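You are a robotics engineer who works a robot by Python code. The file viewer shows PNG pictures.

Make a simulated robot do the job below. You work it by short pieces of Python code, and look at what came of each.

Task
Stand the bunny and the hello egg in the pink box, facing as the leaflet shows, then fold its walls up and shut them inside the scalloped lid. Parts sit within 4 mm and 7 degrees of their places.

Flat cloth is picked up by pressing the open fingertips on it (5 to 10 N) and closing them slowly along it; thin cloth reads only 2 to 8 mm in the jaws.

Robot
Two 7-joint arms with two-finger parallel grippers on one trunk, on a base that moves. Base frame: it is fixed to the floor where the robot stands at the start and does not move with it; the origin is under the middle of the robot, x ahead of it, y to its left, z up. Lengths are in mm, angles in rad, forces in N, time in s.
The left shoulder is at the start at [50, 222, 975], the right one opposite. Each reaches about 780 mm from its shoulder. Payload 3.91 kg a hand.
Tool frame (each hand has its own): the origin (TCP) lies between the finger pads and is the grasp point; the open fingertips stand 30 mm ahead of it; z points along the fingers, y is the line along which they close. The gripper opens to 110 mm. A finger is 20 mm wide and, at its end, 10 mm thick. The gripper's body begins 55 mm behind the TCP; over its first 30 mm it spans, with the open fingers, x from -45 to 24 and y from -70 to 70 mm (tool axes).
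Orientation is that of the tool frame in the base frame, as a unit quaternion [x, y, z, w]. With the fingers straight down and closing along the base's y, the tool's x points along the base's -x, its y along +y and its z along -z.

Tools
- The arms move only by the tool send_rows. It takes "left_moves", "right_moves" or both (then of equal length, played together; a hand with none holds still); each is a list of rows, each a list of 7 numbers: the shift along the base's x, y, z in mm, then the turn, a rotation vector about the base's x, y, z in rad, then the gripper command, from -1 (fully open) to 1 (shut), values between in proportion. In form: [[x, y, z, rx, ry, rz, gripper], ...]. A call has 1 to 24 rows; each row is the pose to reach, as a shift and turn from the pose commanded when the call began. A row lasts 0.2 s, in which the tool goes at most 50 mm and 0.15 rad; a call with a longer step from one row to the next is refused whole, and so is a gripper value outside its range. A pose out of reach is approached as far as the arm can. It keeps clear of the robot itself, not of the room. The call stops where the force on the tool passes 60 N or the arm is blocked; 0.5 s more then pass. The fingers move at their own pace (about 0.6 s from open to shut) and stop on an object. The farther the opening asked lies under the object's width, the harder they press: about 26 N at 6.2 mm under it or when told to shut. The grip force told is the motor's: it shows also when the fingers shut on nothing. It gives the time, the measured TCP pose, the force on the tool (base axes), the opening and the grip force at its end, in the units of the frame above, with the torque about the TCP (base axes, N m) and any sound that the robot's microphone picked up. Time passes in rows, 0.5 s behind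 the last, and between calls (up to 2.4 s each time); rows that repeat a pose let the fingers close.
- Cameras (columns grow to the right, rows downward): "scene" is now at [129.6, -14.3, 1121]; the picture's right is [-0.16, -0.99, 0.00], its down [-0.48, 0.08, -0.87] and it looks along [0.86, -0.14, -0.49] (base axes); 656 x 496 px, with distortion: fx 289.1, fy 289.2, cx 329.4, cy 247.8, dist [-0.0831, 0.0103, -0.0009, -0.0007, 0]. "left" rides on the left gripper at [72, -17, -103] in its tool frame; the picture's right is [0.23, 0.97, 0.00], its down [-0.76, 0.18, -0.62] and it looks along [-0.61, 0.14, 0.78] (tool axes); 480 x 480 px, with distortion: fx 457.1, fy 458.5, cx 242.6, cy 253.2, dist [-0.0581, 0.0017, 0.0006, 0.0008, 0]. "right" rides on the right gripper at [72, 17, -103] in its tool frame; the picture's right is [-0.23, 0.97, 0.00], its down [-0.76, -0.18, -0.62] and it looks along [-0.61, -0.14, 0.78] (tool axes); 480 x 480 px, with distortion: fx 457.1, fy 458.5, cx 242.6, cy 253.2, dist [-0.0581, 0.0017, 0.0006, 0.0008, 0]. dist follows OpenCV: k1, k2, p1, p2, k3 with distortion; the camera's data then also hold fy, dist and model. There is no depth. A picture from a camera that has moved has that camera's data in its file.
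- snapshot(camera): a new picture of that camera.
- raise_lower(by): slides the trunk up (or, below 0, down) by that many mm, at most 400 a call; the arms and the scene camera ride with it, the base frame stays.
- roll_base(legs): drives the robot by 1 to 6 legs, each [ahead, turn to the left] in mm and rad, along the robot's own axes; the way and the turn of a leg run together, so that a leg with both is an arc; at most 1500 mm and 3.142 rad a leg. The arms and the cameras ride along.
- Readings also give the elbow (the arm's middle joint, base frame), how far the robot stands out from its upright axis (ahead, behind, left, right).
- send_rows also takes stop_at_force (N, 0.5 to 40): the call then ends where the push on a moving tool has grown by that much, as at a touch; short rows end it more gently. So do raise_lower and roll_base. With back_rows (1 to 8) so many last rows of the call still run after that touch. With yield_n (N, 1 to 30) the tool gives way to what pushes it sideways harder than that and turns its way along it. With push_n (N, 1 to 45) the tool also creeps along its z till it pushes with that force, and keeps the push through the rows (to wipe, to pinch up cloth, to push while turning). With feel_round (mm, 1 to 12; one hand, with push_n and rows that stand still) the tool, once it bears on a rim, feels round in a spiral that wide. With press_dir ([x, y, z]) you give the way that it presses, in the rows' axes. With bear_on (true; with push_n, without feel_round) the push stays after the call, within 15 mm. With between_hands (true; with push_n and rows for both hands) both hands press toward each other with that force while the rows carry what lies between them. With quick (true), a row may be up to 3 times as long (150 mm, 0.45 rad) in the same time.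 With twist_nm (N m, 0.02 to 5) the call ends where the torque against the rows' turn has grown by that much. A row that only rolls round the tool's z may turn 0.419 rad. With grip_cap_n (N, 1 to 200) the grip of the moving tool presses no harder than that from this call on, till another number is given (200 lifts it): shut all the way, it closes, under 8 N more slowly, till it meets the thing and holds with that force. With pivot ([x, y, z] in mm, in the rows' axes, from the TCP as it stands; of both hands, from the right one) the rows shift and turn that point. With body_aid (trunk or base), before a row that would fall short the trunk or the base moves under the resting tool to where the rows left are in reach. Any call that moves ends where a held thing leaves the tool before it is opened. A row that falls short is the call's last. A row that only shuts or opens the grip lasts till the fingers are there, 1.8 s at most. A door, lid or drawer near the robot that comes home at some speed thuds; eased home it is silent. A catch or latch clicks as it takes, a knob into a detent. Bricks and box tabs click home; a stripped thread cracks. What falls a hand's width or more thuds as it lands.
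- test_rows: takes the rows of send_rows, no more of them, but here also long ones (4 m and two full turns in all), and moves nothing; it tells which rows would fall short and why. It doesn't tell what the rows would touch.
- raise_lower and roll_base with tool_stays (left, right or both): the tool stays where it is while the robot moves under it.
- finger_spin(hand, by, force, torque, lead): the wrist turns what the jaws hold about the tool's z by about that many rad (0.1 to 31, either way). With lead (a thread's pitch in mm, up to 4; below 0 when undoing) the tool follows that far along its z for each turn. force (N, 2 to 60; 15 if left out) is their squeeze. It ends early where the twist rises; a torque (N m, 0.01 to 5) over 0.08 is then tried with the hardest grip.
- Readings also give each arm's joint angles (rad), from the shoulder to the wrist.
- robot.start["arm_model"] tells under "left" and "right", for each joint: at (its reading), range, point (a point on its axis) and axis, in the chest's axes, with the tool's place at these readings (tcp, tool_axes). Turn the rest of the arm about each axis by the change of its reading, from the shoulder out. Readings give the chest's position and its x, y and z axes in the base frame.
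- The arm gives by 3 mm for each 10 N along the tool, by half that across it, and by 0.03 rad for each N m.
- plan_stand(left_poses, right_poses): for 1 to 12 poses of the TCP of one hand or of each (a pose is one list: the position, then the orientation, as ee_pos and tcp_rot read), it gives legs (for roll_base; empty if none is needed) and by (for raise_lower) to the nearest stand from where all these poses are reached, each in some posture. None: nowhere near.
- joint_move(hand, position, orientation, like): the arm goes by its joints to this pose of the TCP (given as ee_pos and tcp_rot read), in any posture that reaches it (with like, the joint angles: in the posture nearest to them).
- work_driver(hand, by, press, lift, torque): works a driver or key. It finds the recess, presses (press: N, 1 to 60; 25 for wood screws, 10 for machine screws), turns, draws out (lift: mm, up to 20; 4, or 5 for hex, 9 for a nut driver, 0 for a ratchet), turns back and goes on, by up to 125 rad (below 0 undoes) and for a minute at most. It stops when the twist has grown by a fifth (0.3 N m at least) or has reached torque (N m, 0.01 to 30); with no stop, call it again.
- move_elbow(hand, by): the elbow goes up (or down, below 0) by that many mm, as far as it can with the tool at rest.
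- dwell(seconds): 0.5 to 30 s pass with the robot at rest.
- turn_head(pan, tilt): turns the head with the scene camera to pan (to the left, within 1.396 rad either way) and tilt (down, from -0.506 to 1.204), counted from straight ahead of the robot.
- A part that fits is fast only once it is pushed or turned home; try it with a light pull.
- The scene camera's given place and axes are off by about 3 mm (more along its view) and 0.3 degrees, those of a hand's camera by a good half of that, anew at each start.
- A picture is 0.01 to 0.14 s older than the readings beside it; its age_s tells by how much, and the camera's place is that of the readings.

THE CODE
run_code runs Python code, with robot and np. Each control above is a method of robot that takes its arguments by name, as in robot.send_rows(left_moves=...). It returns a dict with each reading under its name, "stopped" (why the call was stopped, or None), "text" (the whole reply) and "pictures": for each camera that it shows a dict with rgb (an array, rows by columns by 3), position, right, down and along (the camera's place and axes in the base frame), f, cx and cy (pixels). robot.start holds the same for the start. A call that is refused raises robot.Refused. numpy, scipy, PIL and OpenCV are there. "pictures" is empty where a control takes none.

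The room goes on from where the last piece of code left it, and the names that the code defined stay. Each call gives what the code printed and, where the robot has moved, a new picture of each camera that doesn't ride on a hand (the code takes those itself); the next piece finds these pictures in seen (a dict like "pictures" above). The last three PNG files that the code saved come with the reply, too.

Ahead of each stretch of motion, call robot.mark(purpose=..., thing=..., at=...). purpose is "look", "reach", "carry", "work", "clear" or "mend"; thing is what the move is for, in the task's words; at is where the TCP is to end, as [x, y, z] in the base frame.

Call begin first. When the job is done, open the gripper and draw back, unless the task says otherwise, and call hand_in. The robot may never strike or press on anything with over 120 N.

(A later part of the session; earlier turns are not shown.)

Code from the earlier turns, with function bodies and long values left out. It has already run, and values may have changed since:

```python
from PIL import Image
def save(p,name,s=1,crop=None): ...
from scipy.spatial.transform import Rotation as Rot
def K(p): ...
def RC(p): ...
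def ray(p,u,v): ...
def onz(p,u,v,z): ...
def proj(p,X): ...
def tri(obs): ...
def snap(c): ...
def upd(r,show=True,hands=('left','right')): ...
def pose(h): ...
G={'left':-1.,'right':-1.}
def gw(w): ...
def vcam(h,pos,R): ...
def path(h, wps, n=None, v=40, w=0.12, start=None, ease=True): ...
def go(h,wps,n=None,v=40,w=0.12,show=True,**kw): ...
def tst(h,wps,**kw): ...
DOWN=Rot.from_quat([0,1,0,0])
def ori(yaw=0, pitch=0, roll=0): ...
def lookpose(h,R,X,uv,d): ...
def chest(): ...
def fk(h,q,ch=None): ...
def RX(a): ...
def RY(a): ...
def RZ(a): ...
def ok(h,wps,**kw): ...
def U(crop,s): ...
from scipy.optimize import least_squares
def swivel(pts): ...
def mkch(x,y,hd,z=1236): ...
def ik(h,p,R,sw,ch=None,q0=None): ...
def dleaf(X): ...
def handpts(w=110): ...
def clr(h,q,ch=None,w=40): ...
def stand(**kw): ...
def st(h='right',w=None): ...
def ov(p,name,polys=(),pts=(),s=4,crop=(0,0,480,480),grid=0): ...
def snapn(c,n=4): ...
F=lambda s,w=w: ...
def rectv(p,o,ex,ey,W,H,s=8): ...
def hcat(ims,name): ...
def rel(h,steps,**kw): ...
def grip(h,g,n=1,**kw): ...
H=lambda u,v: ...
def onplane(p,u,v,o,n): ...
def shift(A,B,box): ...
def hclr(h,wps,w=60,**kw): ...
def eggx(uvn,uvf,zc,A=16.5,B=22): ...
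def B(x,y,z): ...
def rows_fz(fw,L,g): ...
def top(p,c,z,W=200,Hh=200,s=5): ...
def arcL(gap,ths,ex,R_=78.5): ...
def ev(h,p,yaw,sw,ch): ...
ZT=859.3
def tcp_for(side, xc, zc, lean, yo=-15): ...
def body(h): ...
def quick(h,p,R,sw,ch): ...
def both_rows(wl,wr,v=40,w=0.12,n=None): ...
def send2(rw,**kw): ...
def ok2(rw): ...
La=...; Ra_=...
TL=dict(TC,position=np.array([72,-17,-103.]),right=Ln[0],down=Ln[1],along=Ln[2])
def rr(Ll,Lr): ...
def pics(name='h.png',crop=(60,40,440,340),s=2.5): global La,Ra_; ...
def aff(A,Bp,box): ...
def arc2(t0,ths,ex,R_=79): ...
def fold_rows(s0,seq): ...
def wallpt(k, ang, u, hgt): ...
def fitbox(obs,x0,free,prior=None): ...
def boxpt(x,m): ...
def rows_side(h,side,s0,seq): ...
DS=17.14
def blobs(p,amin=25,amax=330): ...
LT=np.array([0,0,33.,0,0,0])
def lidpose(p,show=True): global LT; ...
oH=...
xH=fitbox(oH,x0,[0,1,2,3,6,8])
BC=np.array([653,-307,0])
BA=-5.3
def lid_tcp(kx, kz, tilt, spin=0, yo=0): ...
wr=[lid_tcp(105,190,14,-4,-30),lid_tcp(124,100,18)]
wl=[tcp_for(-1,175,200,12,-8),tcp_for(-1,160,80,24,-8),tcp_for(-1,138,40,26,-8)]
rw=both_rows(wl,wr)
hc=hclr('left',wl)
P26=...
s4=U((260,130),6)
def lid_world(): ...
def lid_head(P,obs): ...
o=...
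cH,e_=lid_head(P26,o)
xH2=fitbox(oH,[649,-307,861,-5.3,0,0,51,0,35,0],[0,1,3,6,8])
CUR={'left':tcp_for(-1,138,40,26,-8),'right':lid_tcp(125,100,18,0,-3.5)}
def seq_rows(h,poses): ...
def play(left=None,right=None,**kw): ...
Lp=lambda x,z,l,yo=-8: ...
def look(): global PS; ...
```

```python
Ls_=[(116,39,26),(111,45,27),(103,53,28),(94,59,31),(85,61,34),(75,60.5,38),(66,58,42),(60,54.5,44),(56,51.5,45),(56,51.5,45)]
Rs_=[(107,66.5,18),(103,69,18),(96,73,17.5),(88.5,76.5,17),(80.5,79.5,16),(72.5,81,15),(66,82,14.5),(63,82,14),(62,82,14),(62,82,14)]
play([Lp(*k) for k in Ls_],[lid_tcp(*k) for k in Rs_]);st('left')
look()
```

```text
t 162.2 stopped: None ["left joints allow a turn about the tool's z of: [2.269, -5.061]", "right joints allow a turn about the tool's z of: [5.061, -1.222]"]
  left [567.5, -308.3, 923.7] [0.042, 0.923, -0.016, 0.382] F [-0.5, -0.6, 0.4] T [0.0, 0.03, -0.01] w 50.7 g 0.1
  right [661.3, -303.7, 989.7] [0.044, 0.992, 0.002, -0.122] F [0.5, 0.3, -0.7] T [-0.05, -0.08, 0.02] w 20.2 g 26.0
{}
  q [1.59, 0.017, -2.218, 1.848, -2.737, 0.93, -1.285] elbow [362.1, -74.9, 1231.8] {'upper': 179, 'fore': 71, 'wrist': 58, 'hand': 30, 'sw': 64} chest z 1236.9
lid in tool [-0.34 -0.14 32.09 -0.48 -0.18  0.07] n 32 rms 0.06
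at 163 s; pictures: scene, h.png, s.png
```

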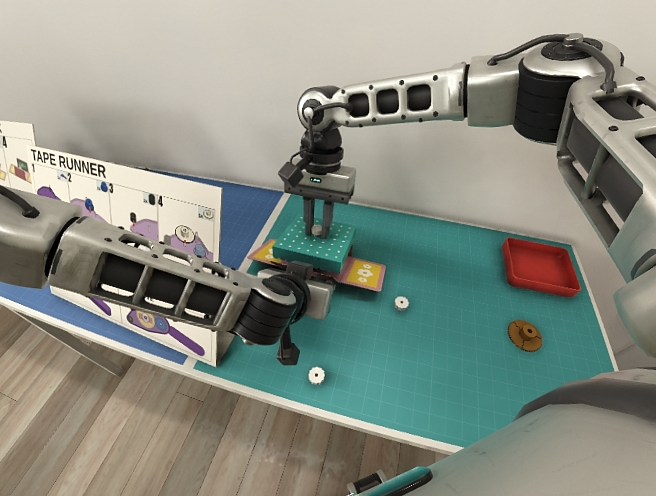

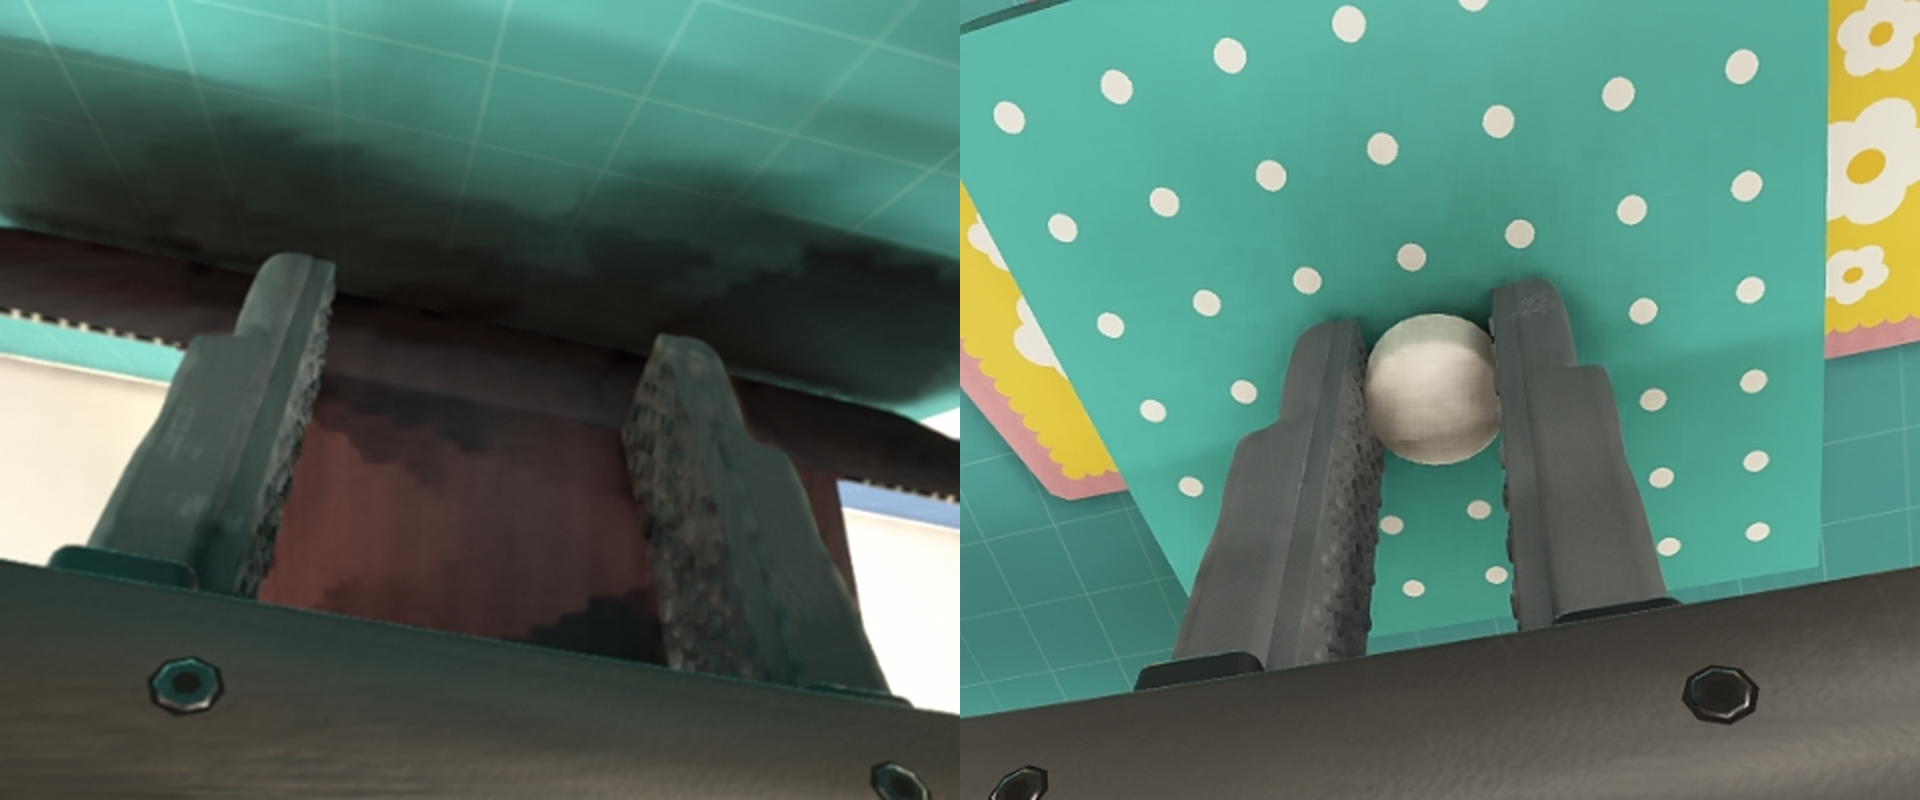

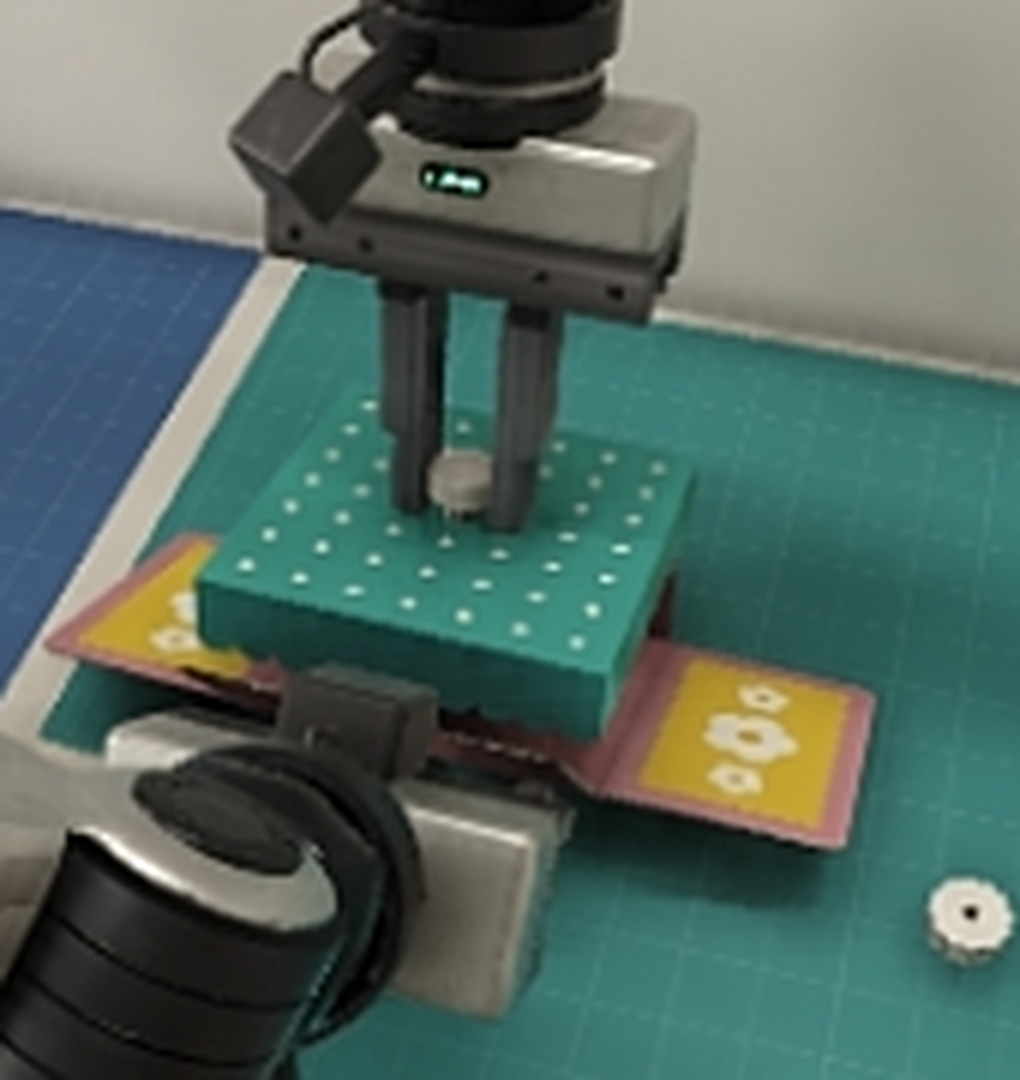

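```python
s5=U((240,150),6)
oH=[(PS,s5(762,696),('f',30.3,-97,0)),(PS,s5(750,737),('f',0,-97,0)),(PS,s5(736,778),('f',-30.3,-97,0)),(PS,s5(174,638),('f',-30.3,97,0)),(PS,s5(838,849),('f',-56,-134,0)),(PS,s5(874,692),('f',55,-134,0)),(PS,s5(46,648),('f',-55,134,0)),(PS,s5(186,535),('f',55,134,0))]
xb=fitbox(oH,[655,-307,880,-5,20,0,110,0,45,0],[0,1,2,3,4,5])
oR=[(Ra_,H(921,33),('f',-30.3,97,0)),(Ra_,H(905,166),('f',0,97,0)),(Ra_,H(894,274),('f',30.3,97,0)),(Ra_,H(112,499),('f',56.8,-132,0))]
xr=fitbox(oR,xb,[0,1,2,3,4])
print('back hinge',RZ(-BA).apply(boxpt(xr,('f',58,0,0))-BC),'front hinge',RZ(-BA).apply(boxpt(xr,('f',-58,0,0))-BC))
r=robot.dwell(seconds=4);upd(r,False);print({k:v for k,v in r.items() if 'mean' in k})
save(PS,'s.png',12,(270,225,370,305))
```

```text
xyz [ 645.1 -305.8  886.6] yaw,pitch,roll [-5.3 25.1  0.1] walls [110.   0.  45.   0.] rms 0.32
xyz [ 648.8 -306.4  885. ] yaw,pitch,roll [-5.2 25.3  0.1] walls [110.   0.  45.   0.] rms 0.28
back hinge [ 48.243   0.365 860.225] front hinge [-56.651   0.097 909.753]
{'left_mean force': [-0.36, 0.04, -0.18], 'right_mean force': [0.51, -0.02, -0.32]}
at 169 s; pictures: scene, s.png
```

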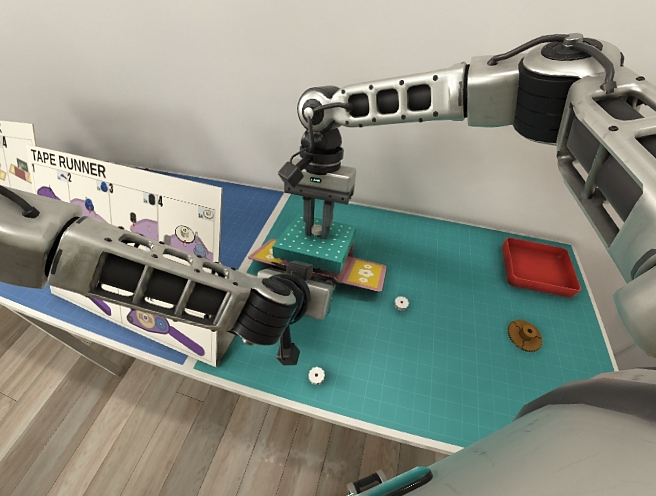

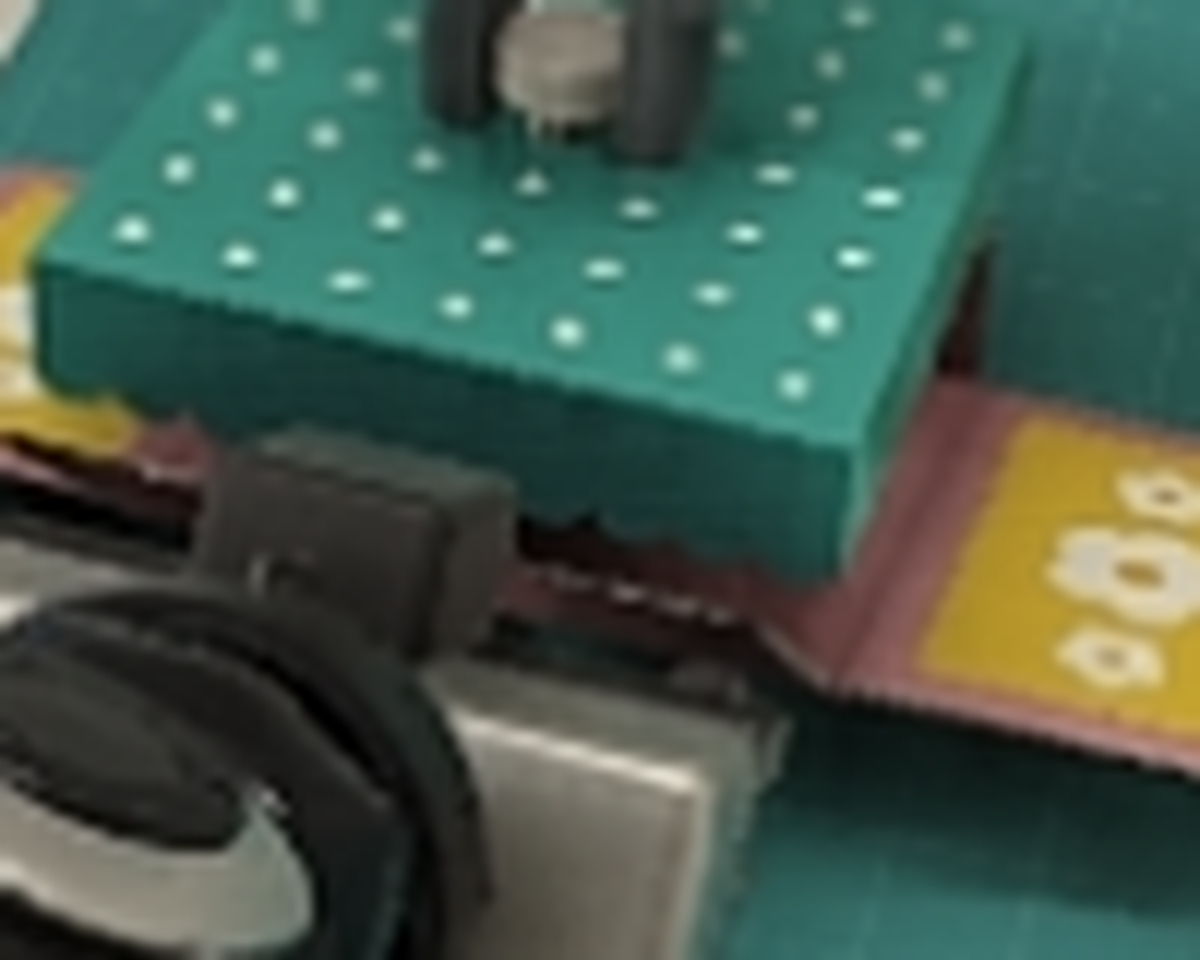

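```python
robot.mark(purpose='mend',thing='pink box (set it flat again)',at=list(map(float,lid_tcp(102,67,18)[0])))
Ls_=[(62,49,44),(74,45,42),(90,40,37),(107,35,30),(122,32,22),(134,32,14),(141,32,6),(143,32,0)]
Rs_=[(65,82,14.5),(71,81,15),(79,78,16),(87,74,17),(94,70.5,18),(99,68,18),(102,67,18),(102,67,18)]
play([Lp(*k) for k in Ls_],[lid_tcp(*k) for k in Rs_]);st('left')
look()
```

```text
t 171.2 stopped: None ["left joints allow a turn about the tool's z of: [0.698, -4.014]", "right joints allow a turn about the tool's z of: [5.236, -1.047]"]
  left [500.5, -300.8, 922.0] [0.047, 0.999, 0.001, 0.001] F [0.6, -0.1, -0.5] T [0.0, -0.02, -0.02] w 50.7 g 0.0
  right [704.2, -309.6, 978.6] [0.042, 0.987, 0.003, -0.157] F [-0.1, -0.2, -0.2] T [0.02, -0.01, 0.0] w 20.2 g 26.0
{}
  q [1.749, -0.08, -2.182, 1.651, -1.415, 0.942, -2.159] elbow [372.1, -103.0, 1276.6] {'upper': 193, 'fore': 53, 'wrist': 54, 'hand': 28, 'sw': 57} chest z 1237.0
lid in tool [-0.36 -0.14 32.07 -0.48 -0.31  0.07] n 32 rms 0.06
at 171 s; pictures: scene, h.png, s.png
```

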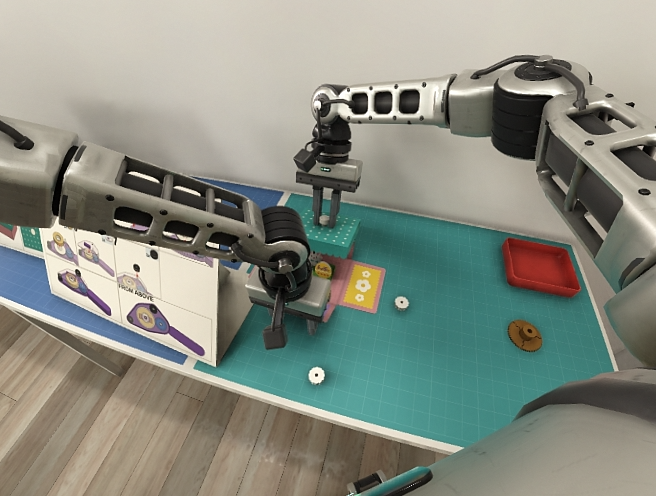

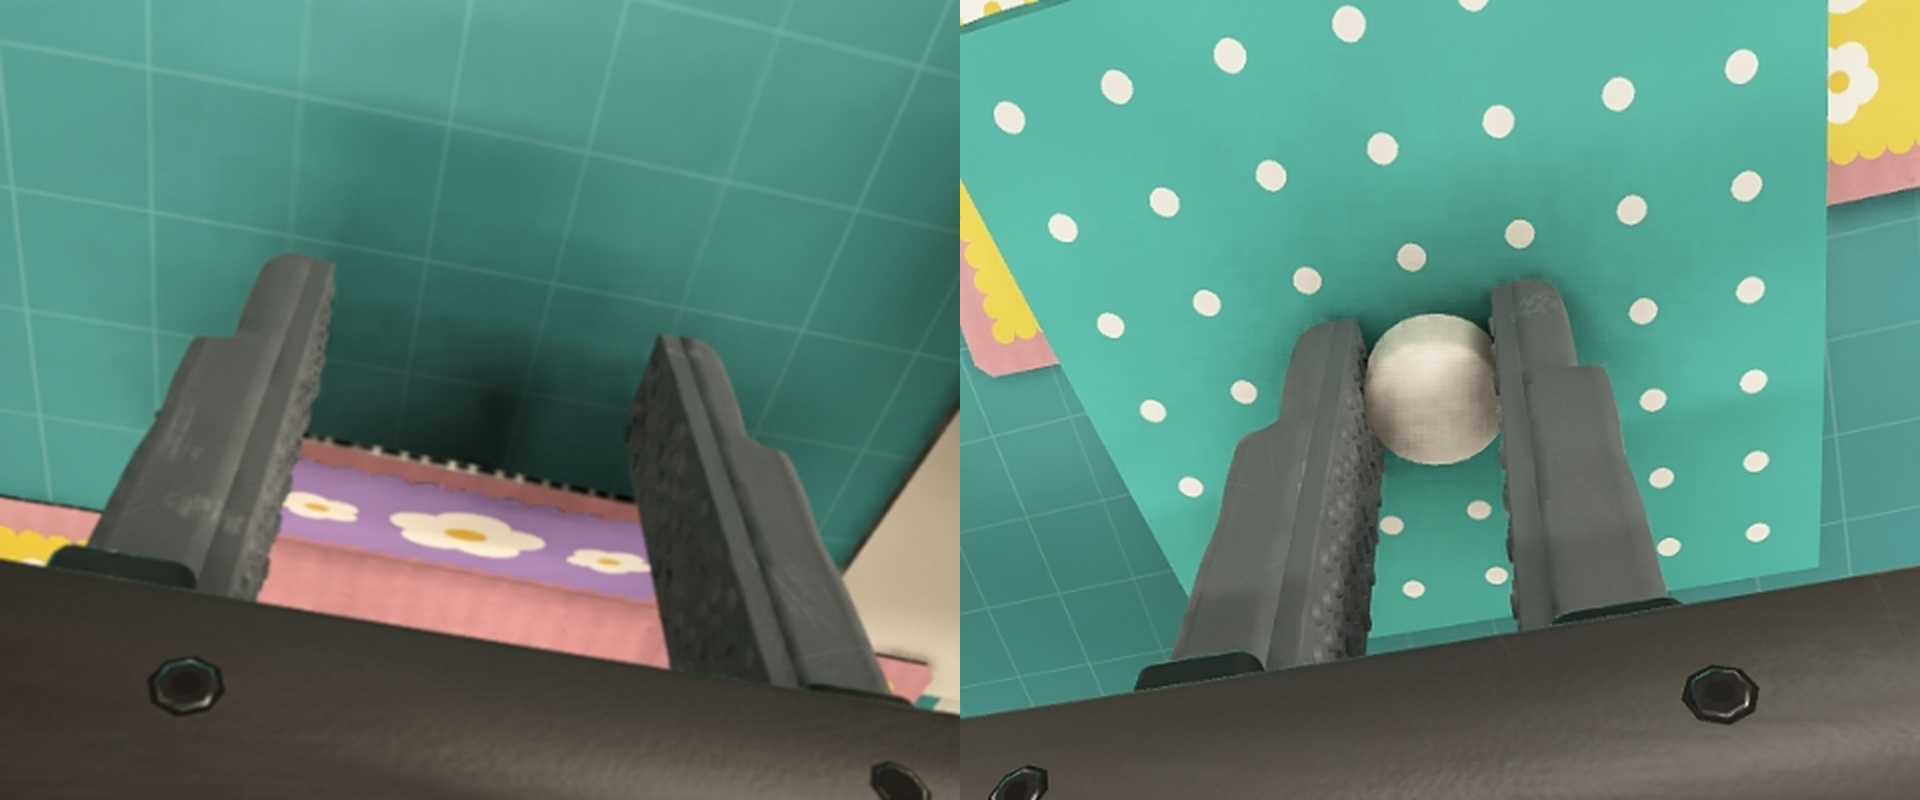

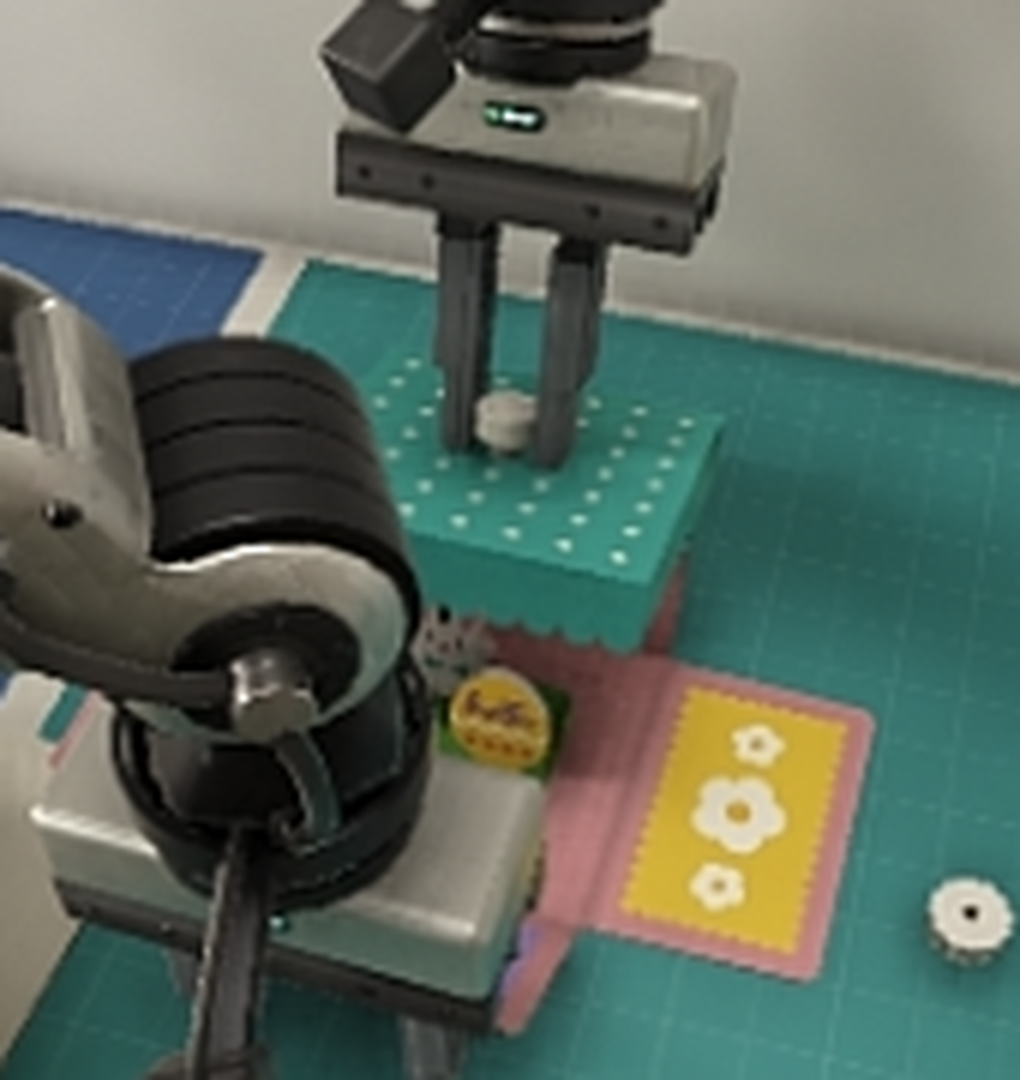

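```python
oH=[(PS,s5(757,745),('f',30.3,-97,0)),(PS,s5(739,812),('f',0,-97,0)),(PS,s5(718,887),('f',-30.3,-97,0))]
xb=fitbox(oH,[635,-307,861,-5,0,0,55,0,35,0],[0,1,3]);print(RZ(-BA).apply(xb[:3]-xH2[:3]))
oL=[(La,H(316,507),(2,30.3,39)),(La,H(466,534),(2,0,39)),(La,H(608,561),(2,-30.3,39)),(La,H(926,664),('f',-56.8,132,0))]
xl=fitbox(oL,[637,-305,861,-5.3,0,0,55,0,35,0],[0,1,3,4,8]);print('edge',RZ(-BA).apply(boxpt(xl,(2,0,79))-BC)-[0,0,ZT])
p,R=pose('left');print('tip',RZ(-BA).apply(p+R.apply([-10,0,30])-BC)-[0,0,ZT])
oR=[(Ra_,H(878,82),('f',30.3,97,0)),(Ra_,H(33,377),('f',56.8,-132,0))]
xr=fitbox(oR,[637,-305,861.5,-5.3,0,0,55,0,35,0],[0,1,3]);print(RZ(-BA).apply(xr[:3]-BC),'lid',RZ(-BA).apply(lid_world()[0]-BC))
```

```text
xyz [ 631.4 -306.2  861. ] yaw,pitch,roll [-5.4  0.   0. ] walls [55.  0. 35.  0.] rms 0.11
[-17.174  -1.965   0.   ]
xyz [ 634.8 -307.5  861. ] yaw,pitch,roll [-5.3  1.8  0. ] walls [55.   0.  30.8  0. ] rms 0.41
edge [-142.586   -2.13    46.012]
tip [-142.364   -7.866   32.719]
xyz [ 633.8 -308.   861.5] yaw,pitch,roll [-5.4  0.   0. ] walls [55.  0. 35.  0.] rms 0.45
[-18.991  -2.757 861.5  ] lid [ 41.625   1.692 948.   ]
at 171 s; pictures: none, as the robot has not moved
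```

```python
BC=BC+RZ(BA).apply([2,-2.5,0])
robot.mark(purpose='work',thing='fold the front and back walls up into the lid',at=list(map(float,lid_tcp(61,82,0)[0])))
Ls_=[(139,32,0,-5.5),(129,32,0,-5.5),(121,33,0,-5.5),(115,39.5,0,-5.5),(107,47,0,-5.5),(98,53.5,0,-5.5),(88,58.5,5,-5.5),(82,60.5,9,-5.5)]
Rs_=[(101,67,18),(103,67,18),(104,67.5,18),(102,69.5,18),(96,73,18),(88.5,76.5,17.5),(81,79,17),(77,80,16.5)]
play([Lp(*k) for k in Ls_],[lid_tcp(*k) for k in Rs_]);st('left')
look()
```

```text
t 173.2 stopped: None ["left joints allow a turn about the tool's z of: [0.698, -4.538]", "right joints allow a turn about the tool's z of: [5.061, -1.047]"]
  left [556.8, -307.3, 948.3] [0.045, 0.996, -0.003, 0.081] F [0.1, -0.3, 0.1] T [0.0, 0.03, 0.02] w 50.7 g 0.1
  right [680.2, -308.6, 988.2] [0.044, 0.988, 0.003, -0.146] F [-0.2, -0.5, -0.4] T [0.01, -0.03, -0.02] w 20.2 g 26.0
{}
  q [1.782, -0.106, -2.135, 1.55, -1.466, 0.906, -2.173] elbow [373.9, -111.7, 1288.2] {'upper': 194, 'fore': 47, 'wrist': 53, 'hand': 28, 'sw': 57} chest z 1233.8
lid in tool [-0.37 -0.14 32.08 -0.47 -0.32  0.07] n 32 rms 0.06
at 173 s; pictures: scene, h.png, s.png
```

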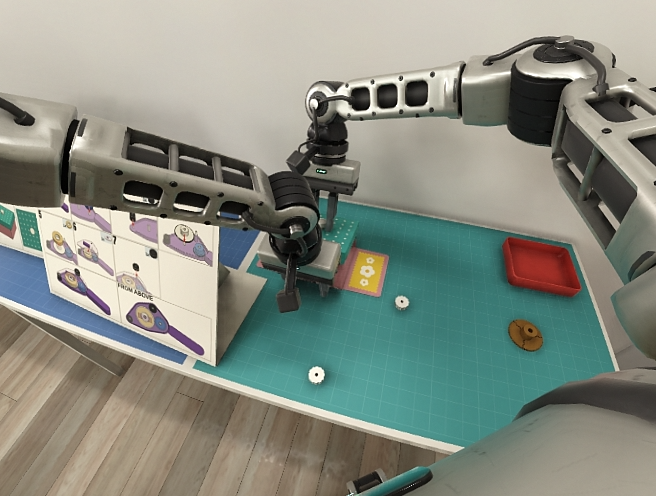

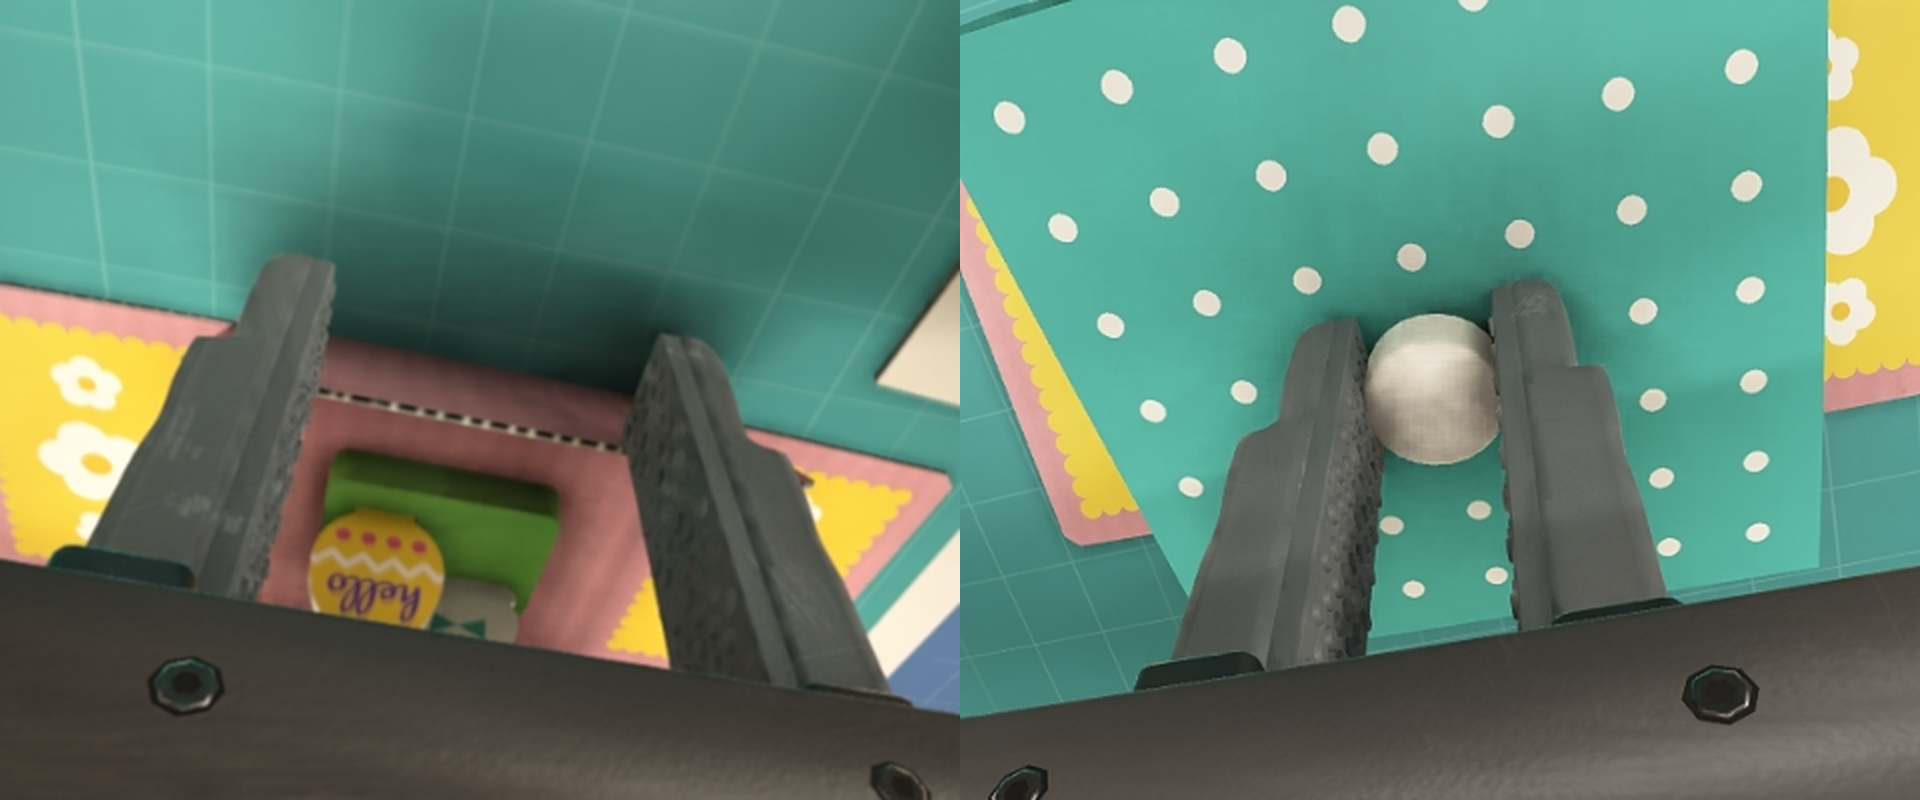

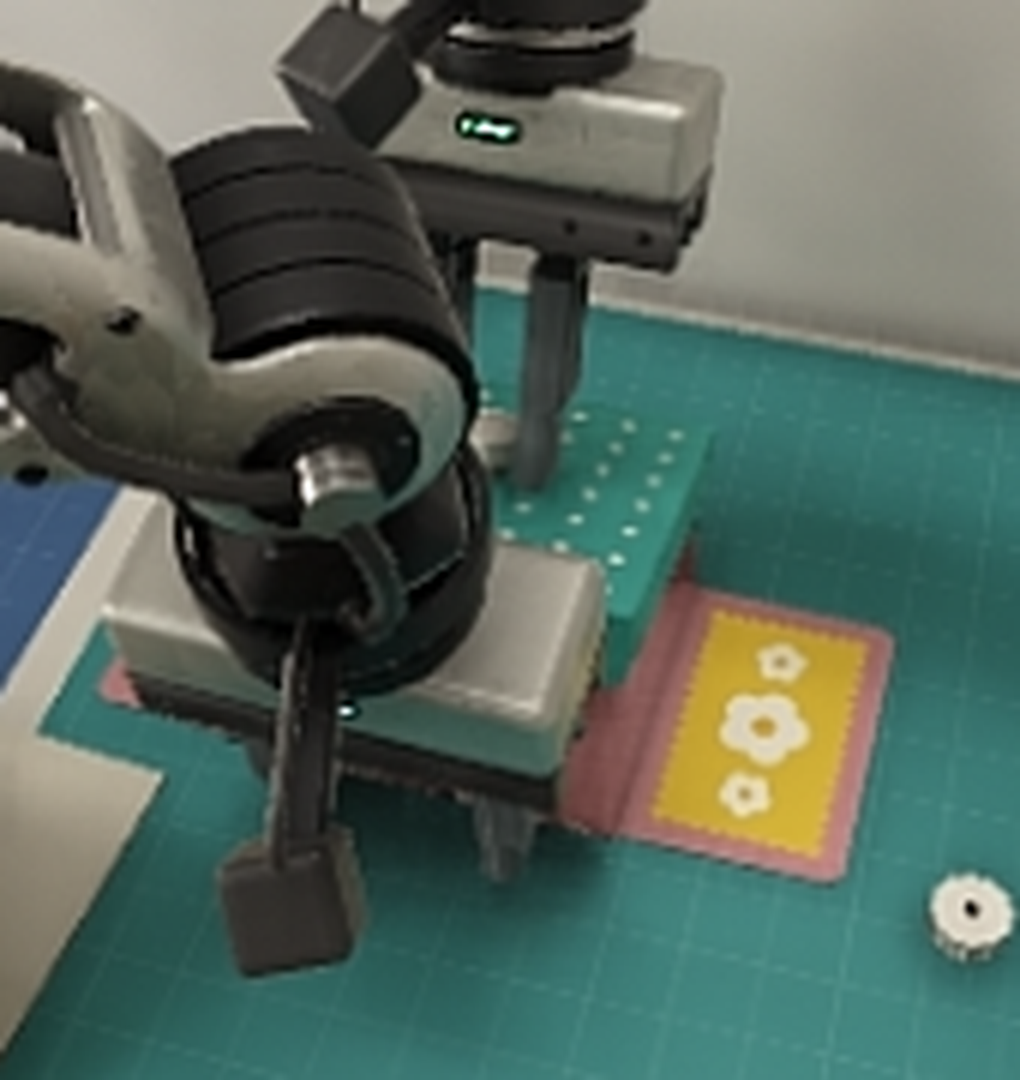

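```python
def stn(X): return (RZ(-BA).apply(X-BC)-[0,0,ZT]).round(1)
def tip(): p,R=pose('left');return stn(p+R.apply([-10,0,30]))
def Kc(): c_,Rw=lid_world();return stn(c_+Rw.apply([62,0,-1.5]))
oL=[(La,H(86,384),('f',-30.3,-97,0)),(La,H(96,463),('f',0,-97,0)),(La,H(947,476),('f',-56.8,132,0)),(La,H(10,287),('f',-56.8,-105,0))][:3]
xl=fitbox(oL,[675,-311,860.5,-5.3,0,0,55,0,35,0],[0,1,3]);print(stn(xl[:3]))
oR=[(Ra_,H(881,312),('f',30.3,97,0)),(Ra_,H(120,546),('f',56.8,-132,0))]
xr=fitbox(oR,[675,-311,860.5,-5.3,0,0,55,0,35,0],[0,1,3]);print(stn(xr[:3]),'K',Kc(),'tip',tip())
print('edge in tool',[onplane(TL,*H(*uv),[-10,0,0],np.array([1.,0,0])).round(1) for uv in[(320,390),(620,445)]])
```

```text
xyz [ 671.3 -311.2  860.5] yaw,pitch,roll [-5.2  0.   0. ] walls [55.  0. 35.  0.] rms 0.34
[16.6  0.   1.2]
xyz [ 672.2 -311.1  860.5] yaw,pitch,roll [-5.3  0.   0. ] walls [55.  0. 35.  0.] rms 0.81
[17.5  0.2  1.2] K [75.3  3.1 79.1] tip [-83.   -6.6  61. ]
edge in tool [array([-10. , -25.6,  24.7]), array([-10. ,  25.7,  25.9])]
at 173 s; pictures: none, as the robot has not moved
```

```python
BC=BC+RZ(BA).apply([17,0,0])
CUR['right']=(CUR['right'][0]+RZ(BA).apply([0,2,0]),CUR['right'][1])
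Ls_=[(96,61,8),(89,62,8),(81,63,12),(73,64,18),(66,64,24),(60,64,29),(56,64,33),(56,64,33)]
Rs_=[(60,80.5,16.5),(60.5,81,16),(61,81.5,15.5),(61.5,82,15),(62,82,14.5),(62,82,14),(62,82,14),(62,82,14)]
play([Lp(*k,-5.5) for k in Ls_],[lid_tcp(*k) for k in Rs_]);st('left')
look();print('K',Kc(),'tip',tip())
```

```text
t 175.4 stopped: None ["left joints allow a turn about the tool's z of: [1.396, -5.585]", "right joints allow a turn about the tool's z of: [5.061, -1.222]"]
  left [591.3, -312.7, 941.2] [0.042, 0.958, -0.013, 0.284] F [-0.8, -0.4, -0.2] T [0.01, -0.02, 0.02] w 50.7 g 0.1
  right [679.9, -312.0, 987.9] [0.043, 0.991, 0.003, -0.126] F [0.5, 0.3, -0.6] T [0.0, -0.05, 0.04] w 20.2 g 26.0
{}
  q [1.747, -0.079, -2.21, 1.695, -2.206, 0.744, -1.574] elbow [372.1, -104.2, 1274.6] {'upper': 192, 'fore': 58, 'wrist': 55, 'hand': 31, 'sw': 56} chest z 1236.5
lid in tool [-0.37 -0.14 32.08 -0.47 -0.36  0.07] n 32 rms 0.06
K [60.4 -0.1 80.9] tip [-55.2  -8.8  62.2]
at 175 s; pictures: scene, h.png, s.png
```

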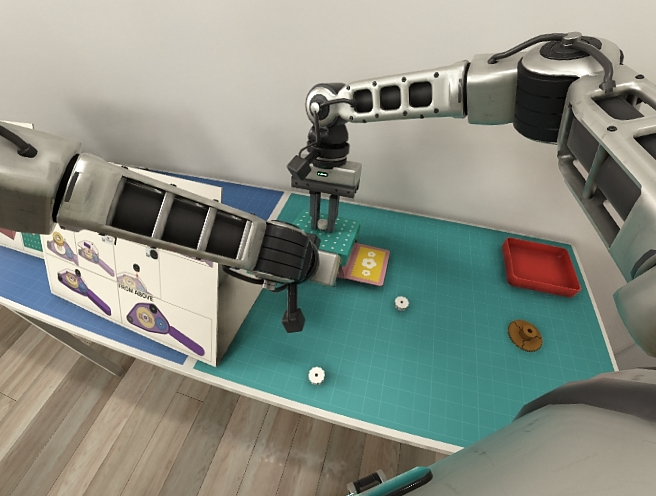

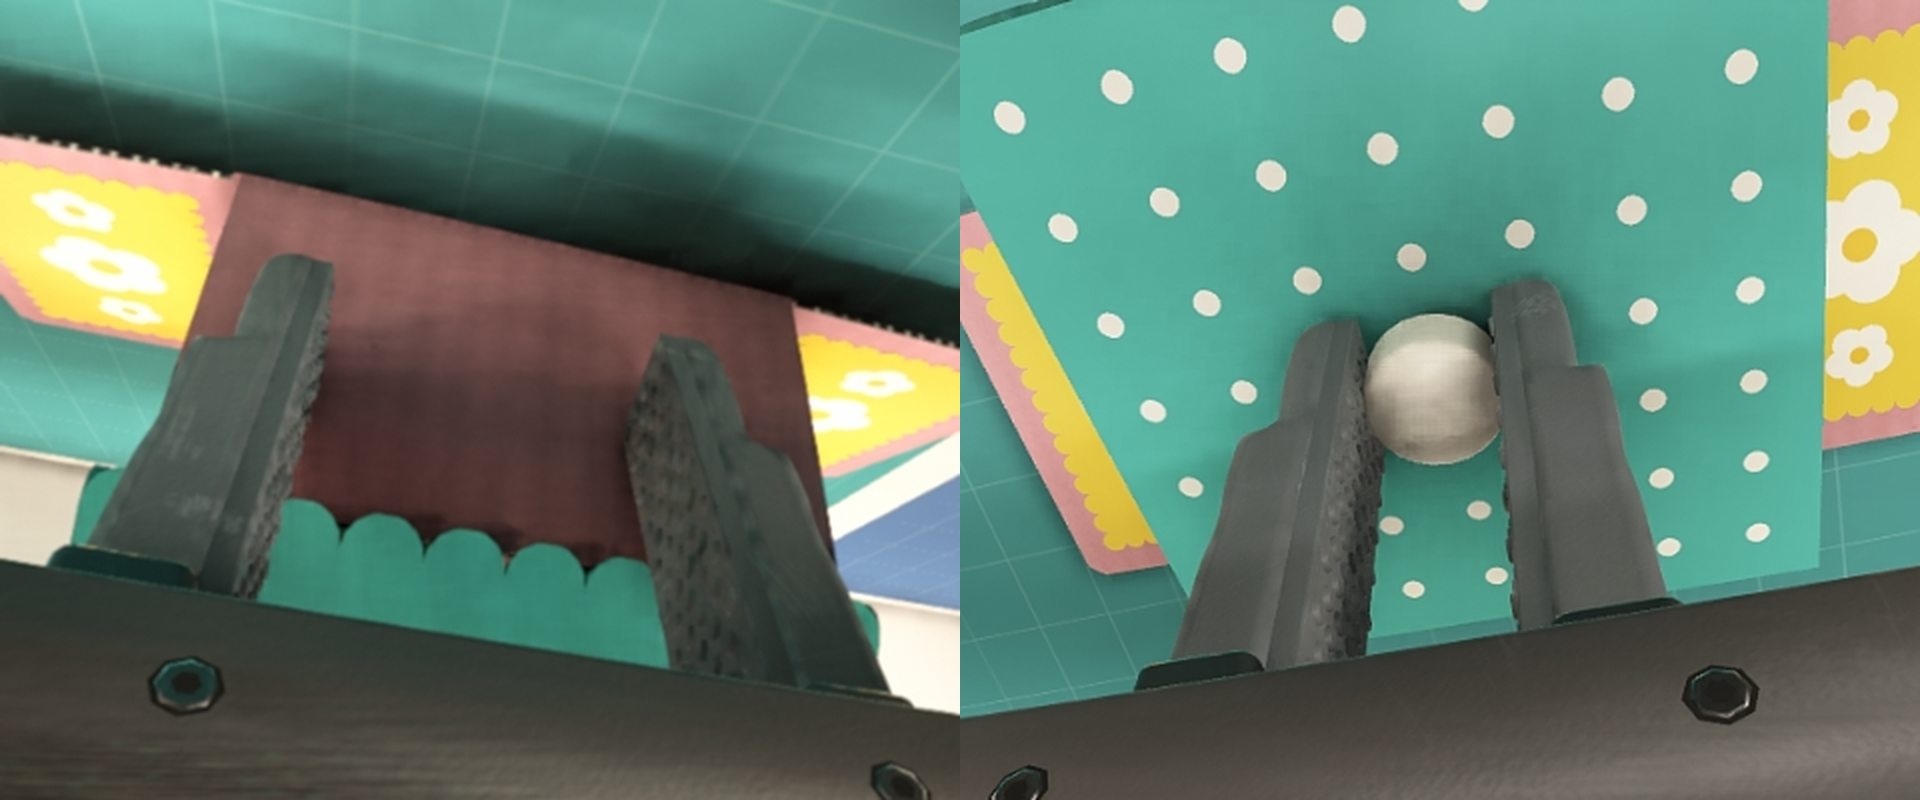

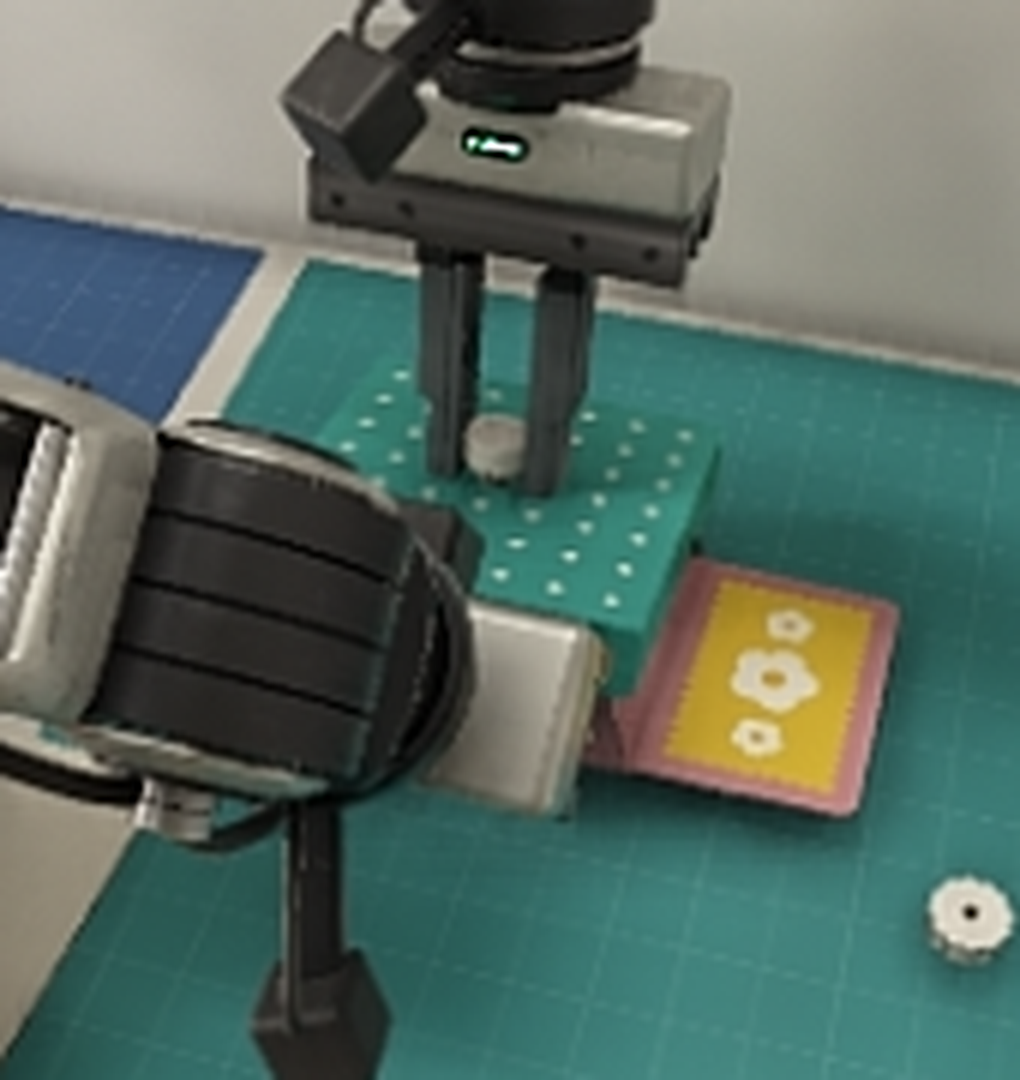

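```python
oR=[(Ra_,H(899,120),('f',-30.3,97,0)),(Ra_,H(899,244),('f',0,97,0)),(Ra_,H(900,355),('f',30.3,97,0)),(Ra_,H(150,575),('f',56.8,-132,0))]
xr=fitbox(oR,[680,-311,866,-5.3,6,0,100,0,80,0],[0,1,2,3,4]);print('back hinge',stn(boxpt(xr,('f',58,0,0))),'front hinge',stn(boxpt(xr,('f',-58,0,0))))
oL=[(La,H(74,211),('f',-30.3,-97,0)),(La,H(103,266),('f',0,-97,0)),(La,H(130,312),('f',30.3,-97,0)),(La,H(877,383),('f',-30.3,97,0)),(La,H(824,415),('f',0,97,0))]
xl=fitbox(oL,xr,[0,1,2,3,4,5]);print('back hinge',stn(boxpt(xl,('f',58,0,0))),'front hinge',stn(boxpt(xl,('f',-58,0,0))))
c_,Rw=lid_world();print('near skirt inner bottom',stn(c_+Rw.apply([-62,0,-24.5])))
ov(La,'a.png',[c_+Rw.apply([[-63.8,-63.8,0],[-63.8,-63.8,-24.5],[-63.8,63.8,-24.5],[-63.8,63.8,0]])],s=4,crop=(20,200,460,350))
im=np.asarray(Image.open('a.png')).astype(float);Image.fromarray((255*(im/255)**0.6).astype(np.uint8)).save('a.png')
```

```text
xyz [ 688.1 -313.1  869.4] yaw,pitch,roll [-4.9  8.3  0. ] walls [100.   0.  80.   0.] rms 0.2
back hinge [73.9  0.1  1.7] front hinge [-40.9  -0.7  18.5]
xyz [ 685.3 -311.   870. ] yaw,pitch,roll [-4.4  8.3  0.3] walls [100.   0.  80.   0.] rms 1.15
back hinge [70.9  2.4  2.3] front hinge [-43.9   0.5  19. ]
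near skirt inner bottom [-65.5  -0.5  88.8]
at 175 s; pictures: a.png
```

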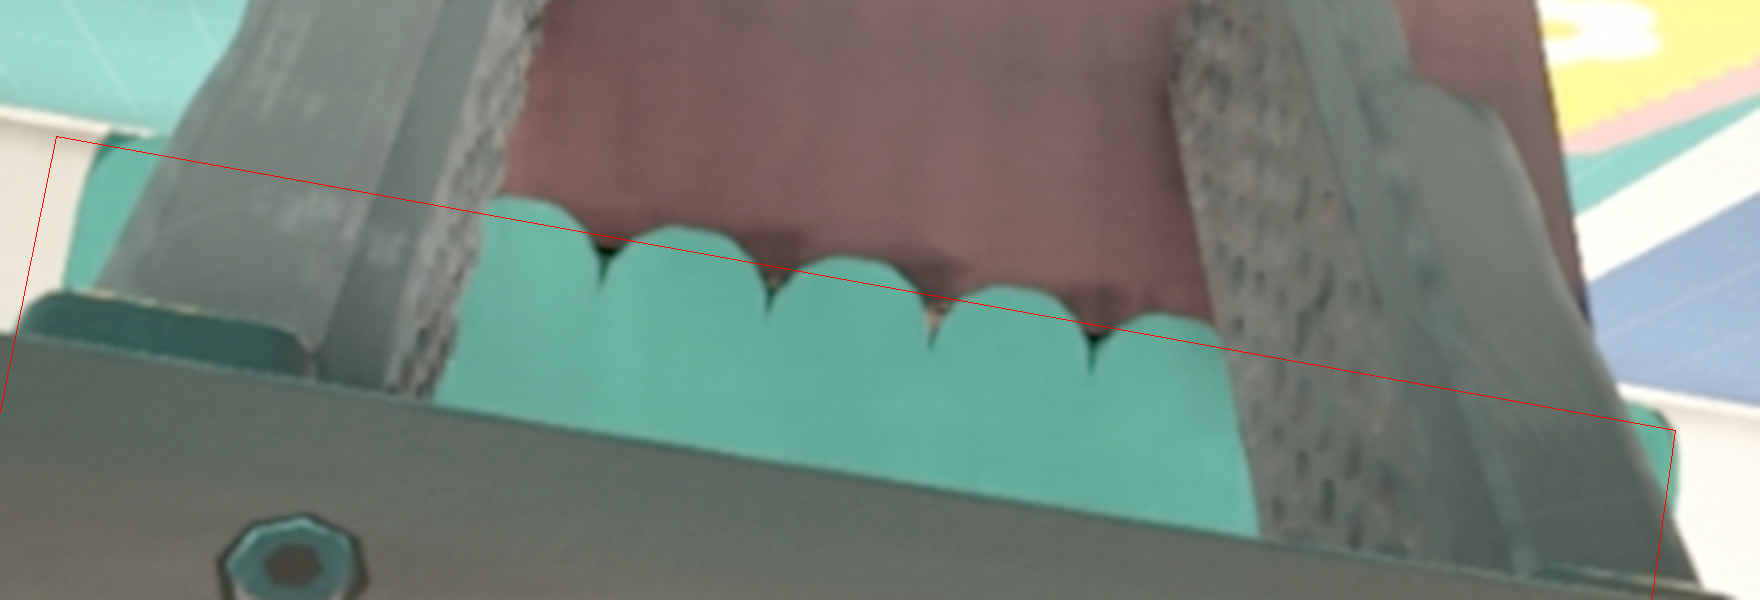

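```python
Ls_=[(53,64,34),(51.5,64,35),(51.5,63.5,36),(51.5,63,36)]
Rs_=[(62,82,14),(62,82,14),(62,82,12.5),(62,82,11)]
play([Lp(*k,-5.5) for k in Ls_],[lid_tcp(*k) for k in Rs_])
look();print('K',Kc(),'tip',tip())
```

```text
t 176.4 stopped: None ["left joints allow a turn about the tool's z of: [1.396, -5.585]", "right joints allow a turn about the tool's z of: [5.061, -1.222]"]
  left [592.4, -310.2, 940.3] [0.042, 0.949, -0.013, 0.311] F [-0.3, -0.3, -0.4] T [0.0, 0.0, 0.0] w 50.7 g 0.0
  right [677.7, -309.1, 985.8] [0.043, 0.994, 0.001, -0.101] F [0.0, 0.0, -0.3] T [-0.02, 0.01, 0.02] w 20.2 g 25.9
{}
lid in tool [-0.39 -0.14 32.08 -0.47 -0.4   0.07] n 32 rms 0.05
K [60.3  2.6 81.5] tip [-53.2  -6.1  62.7]
at 176 s; pictures: scene, h.png, s.png
```

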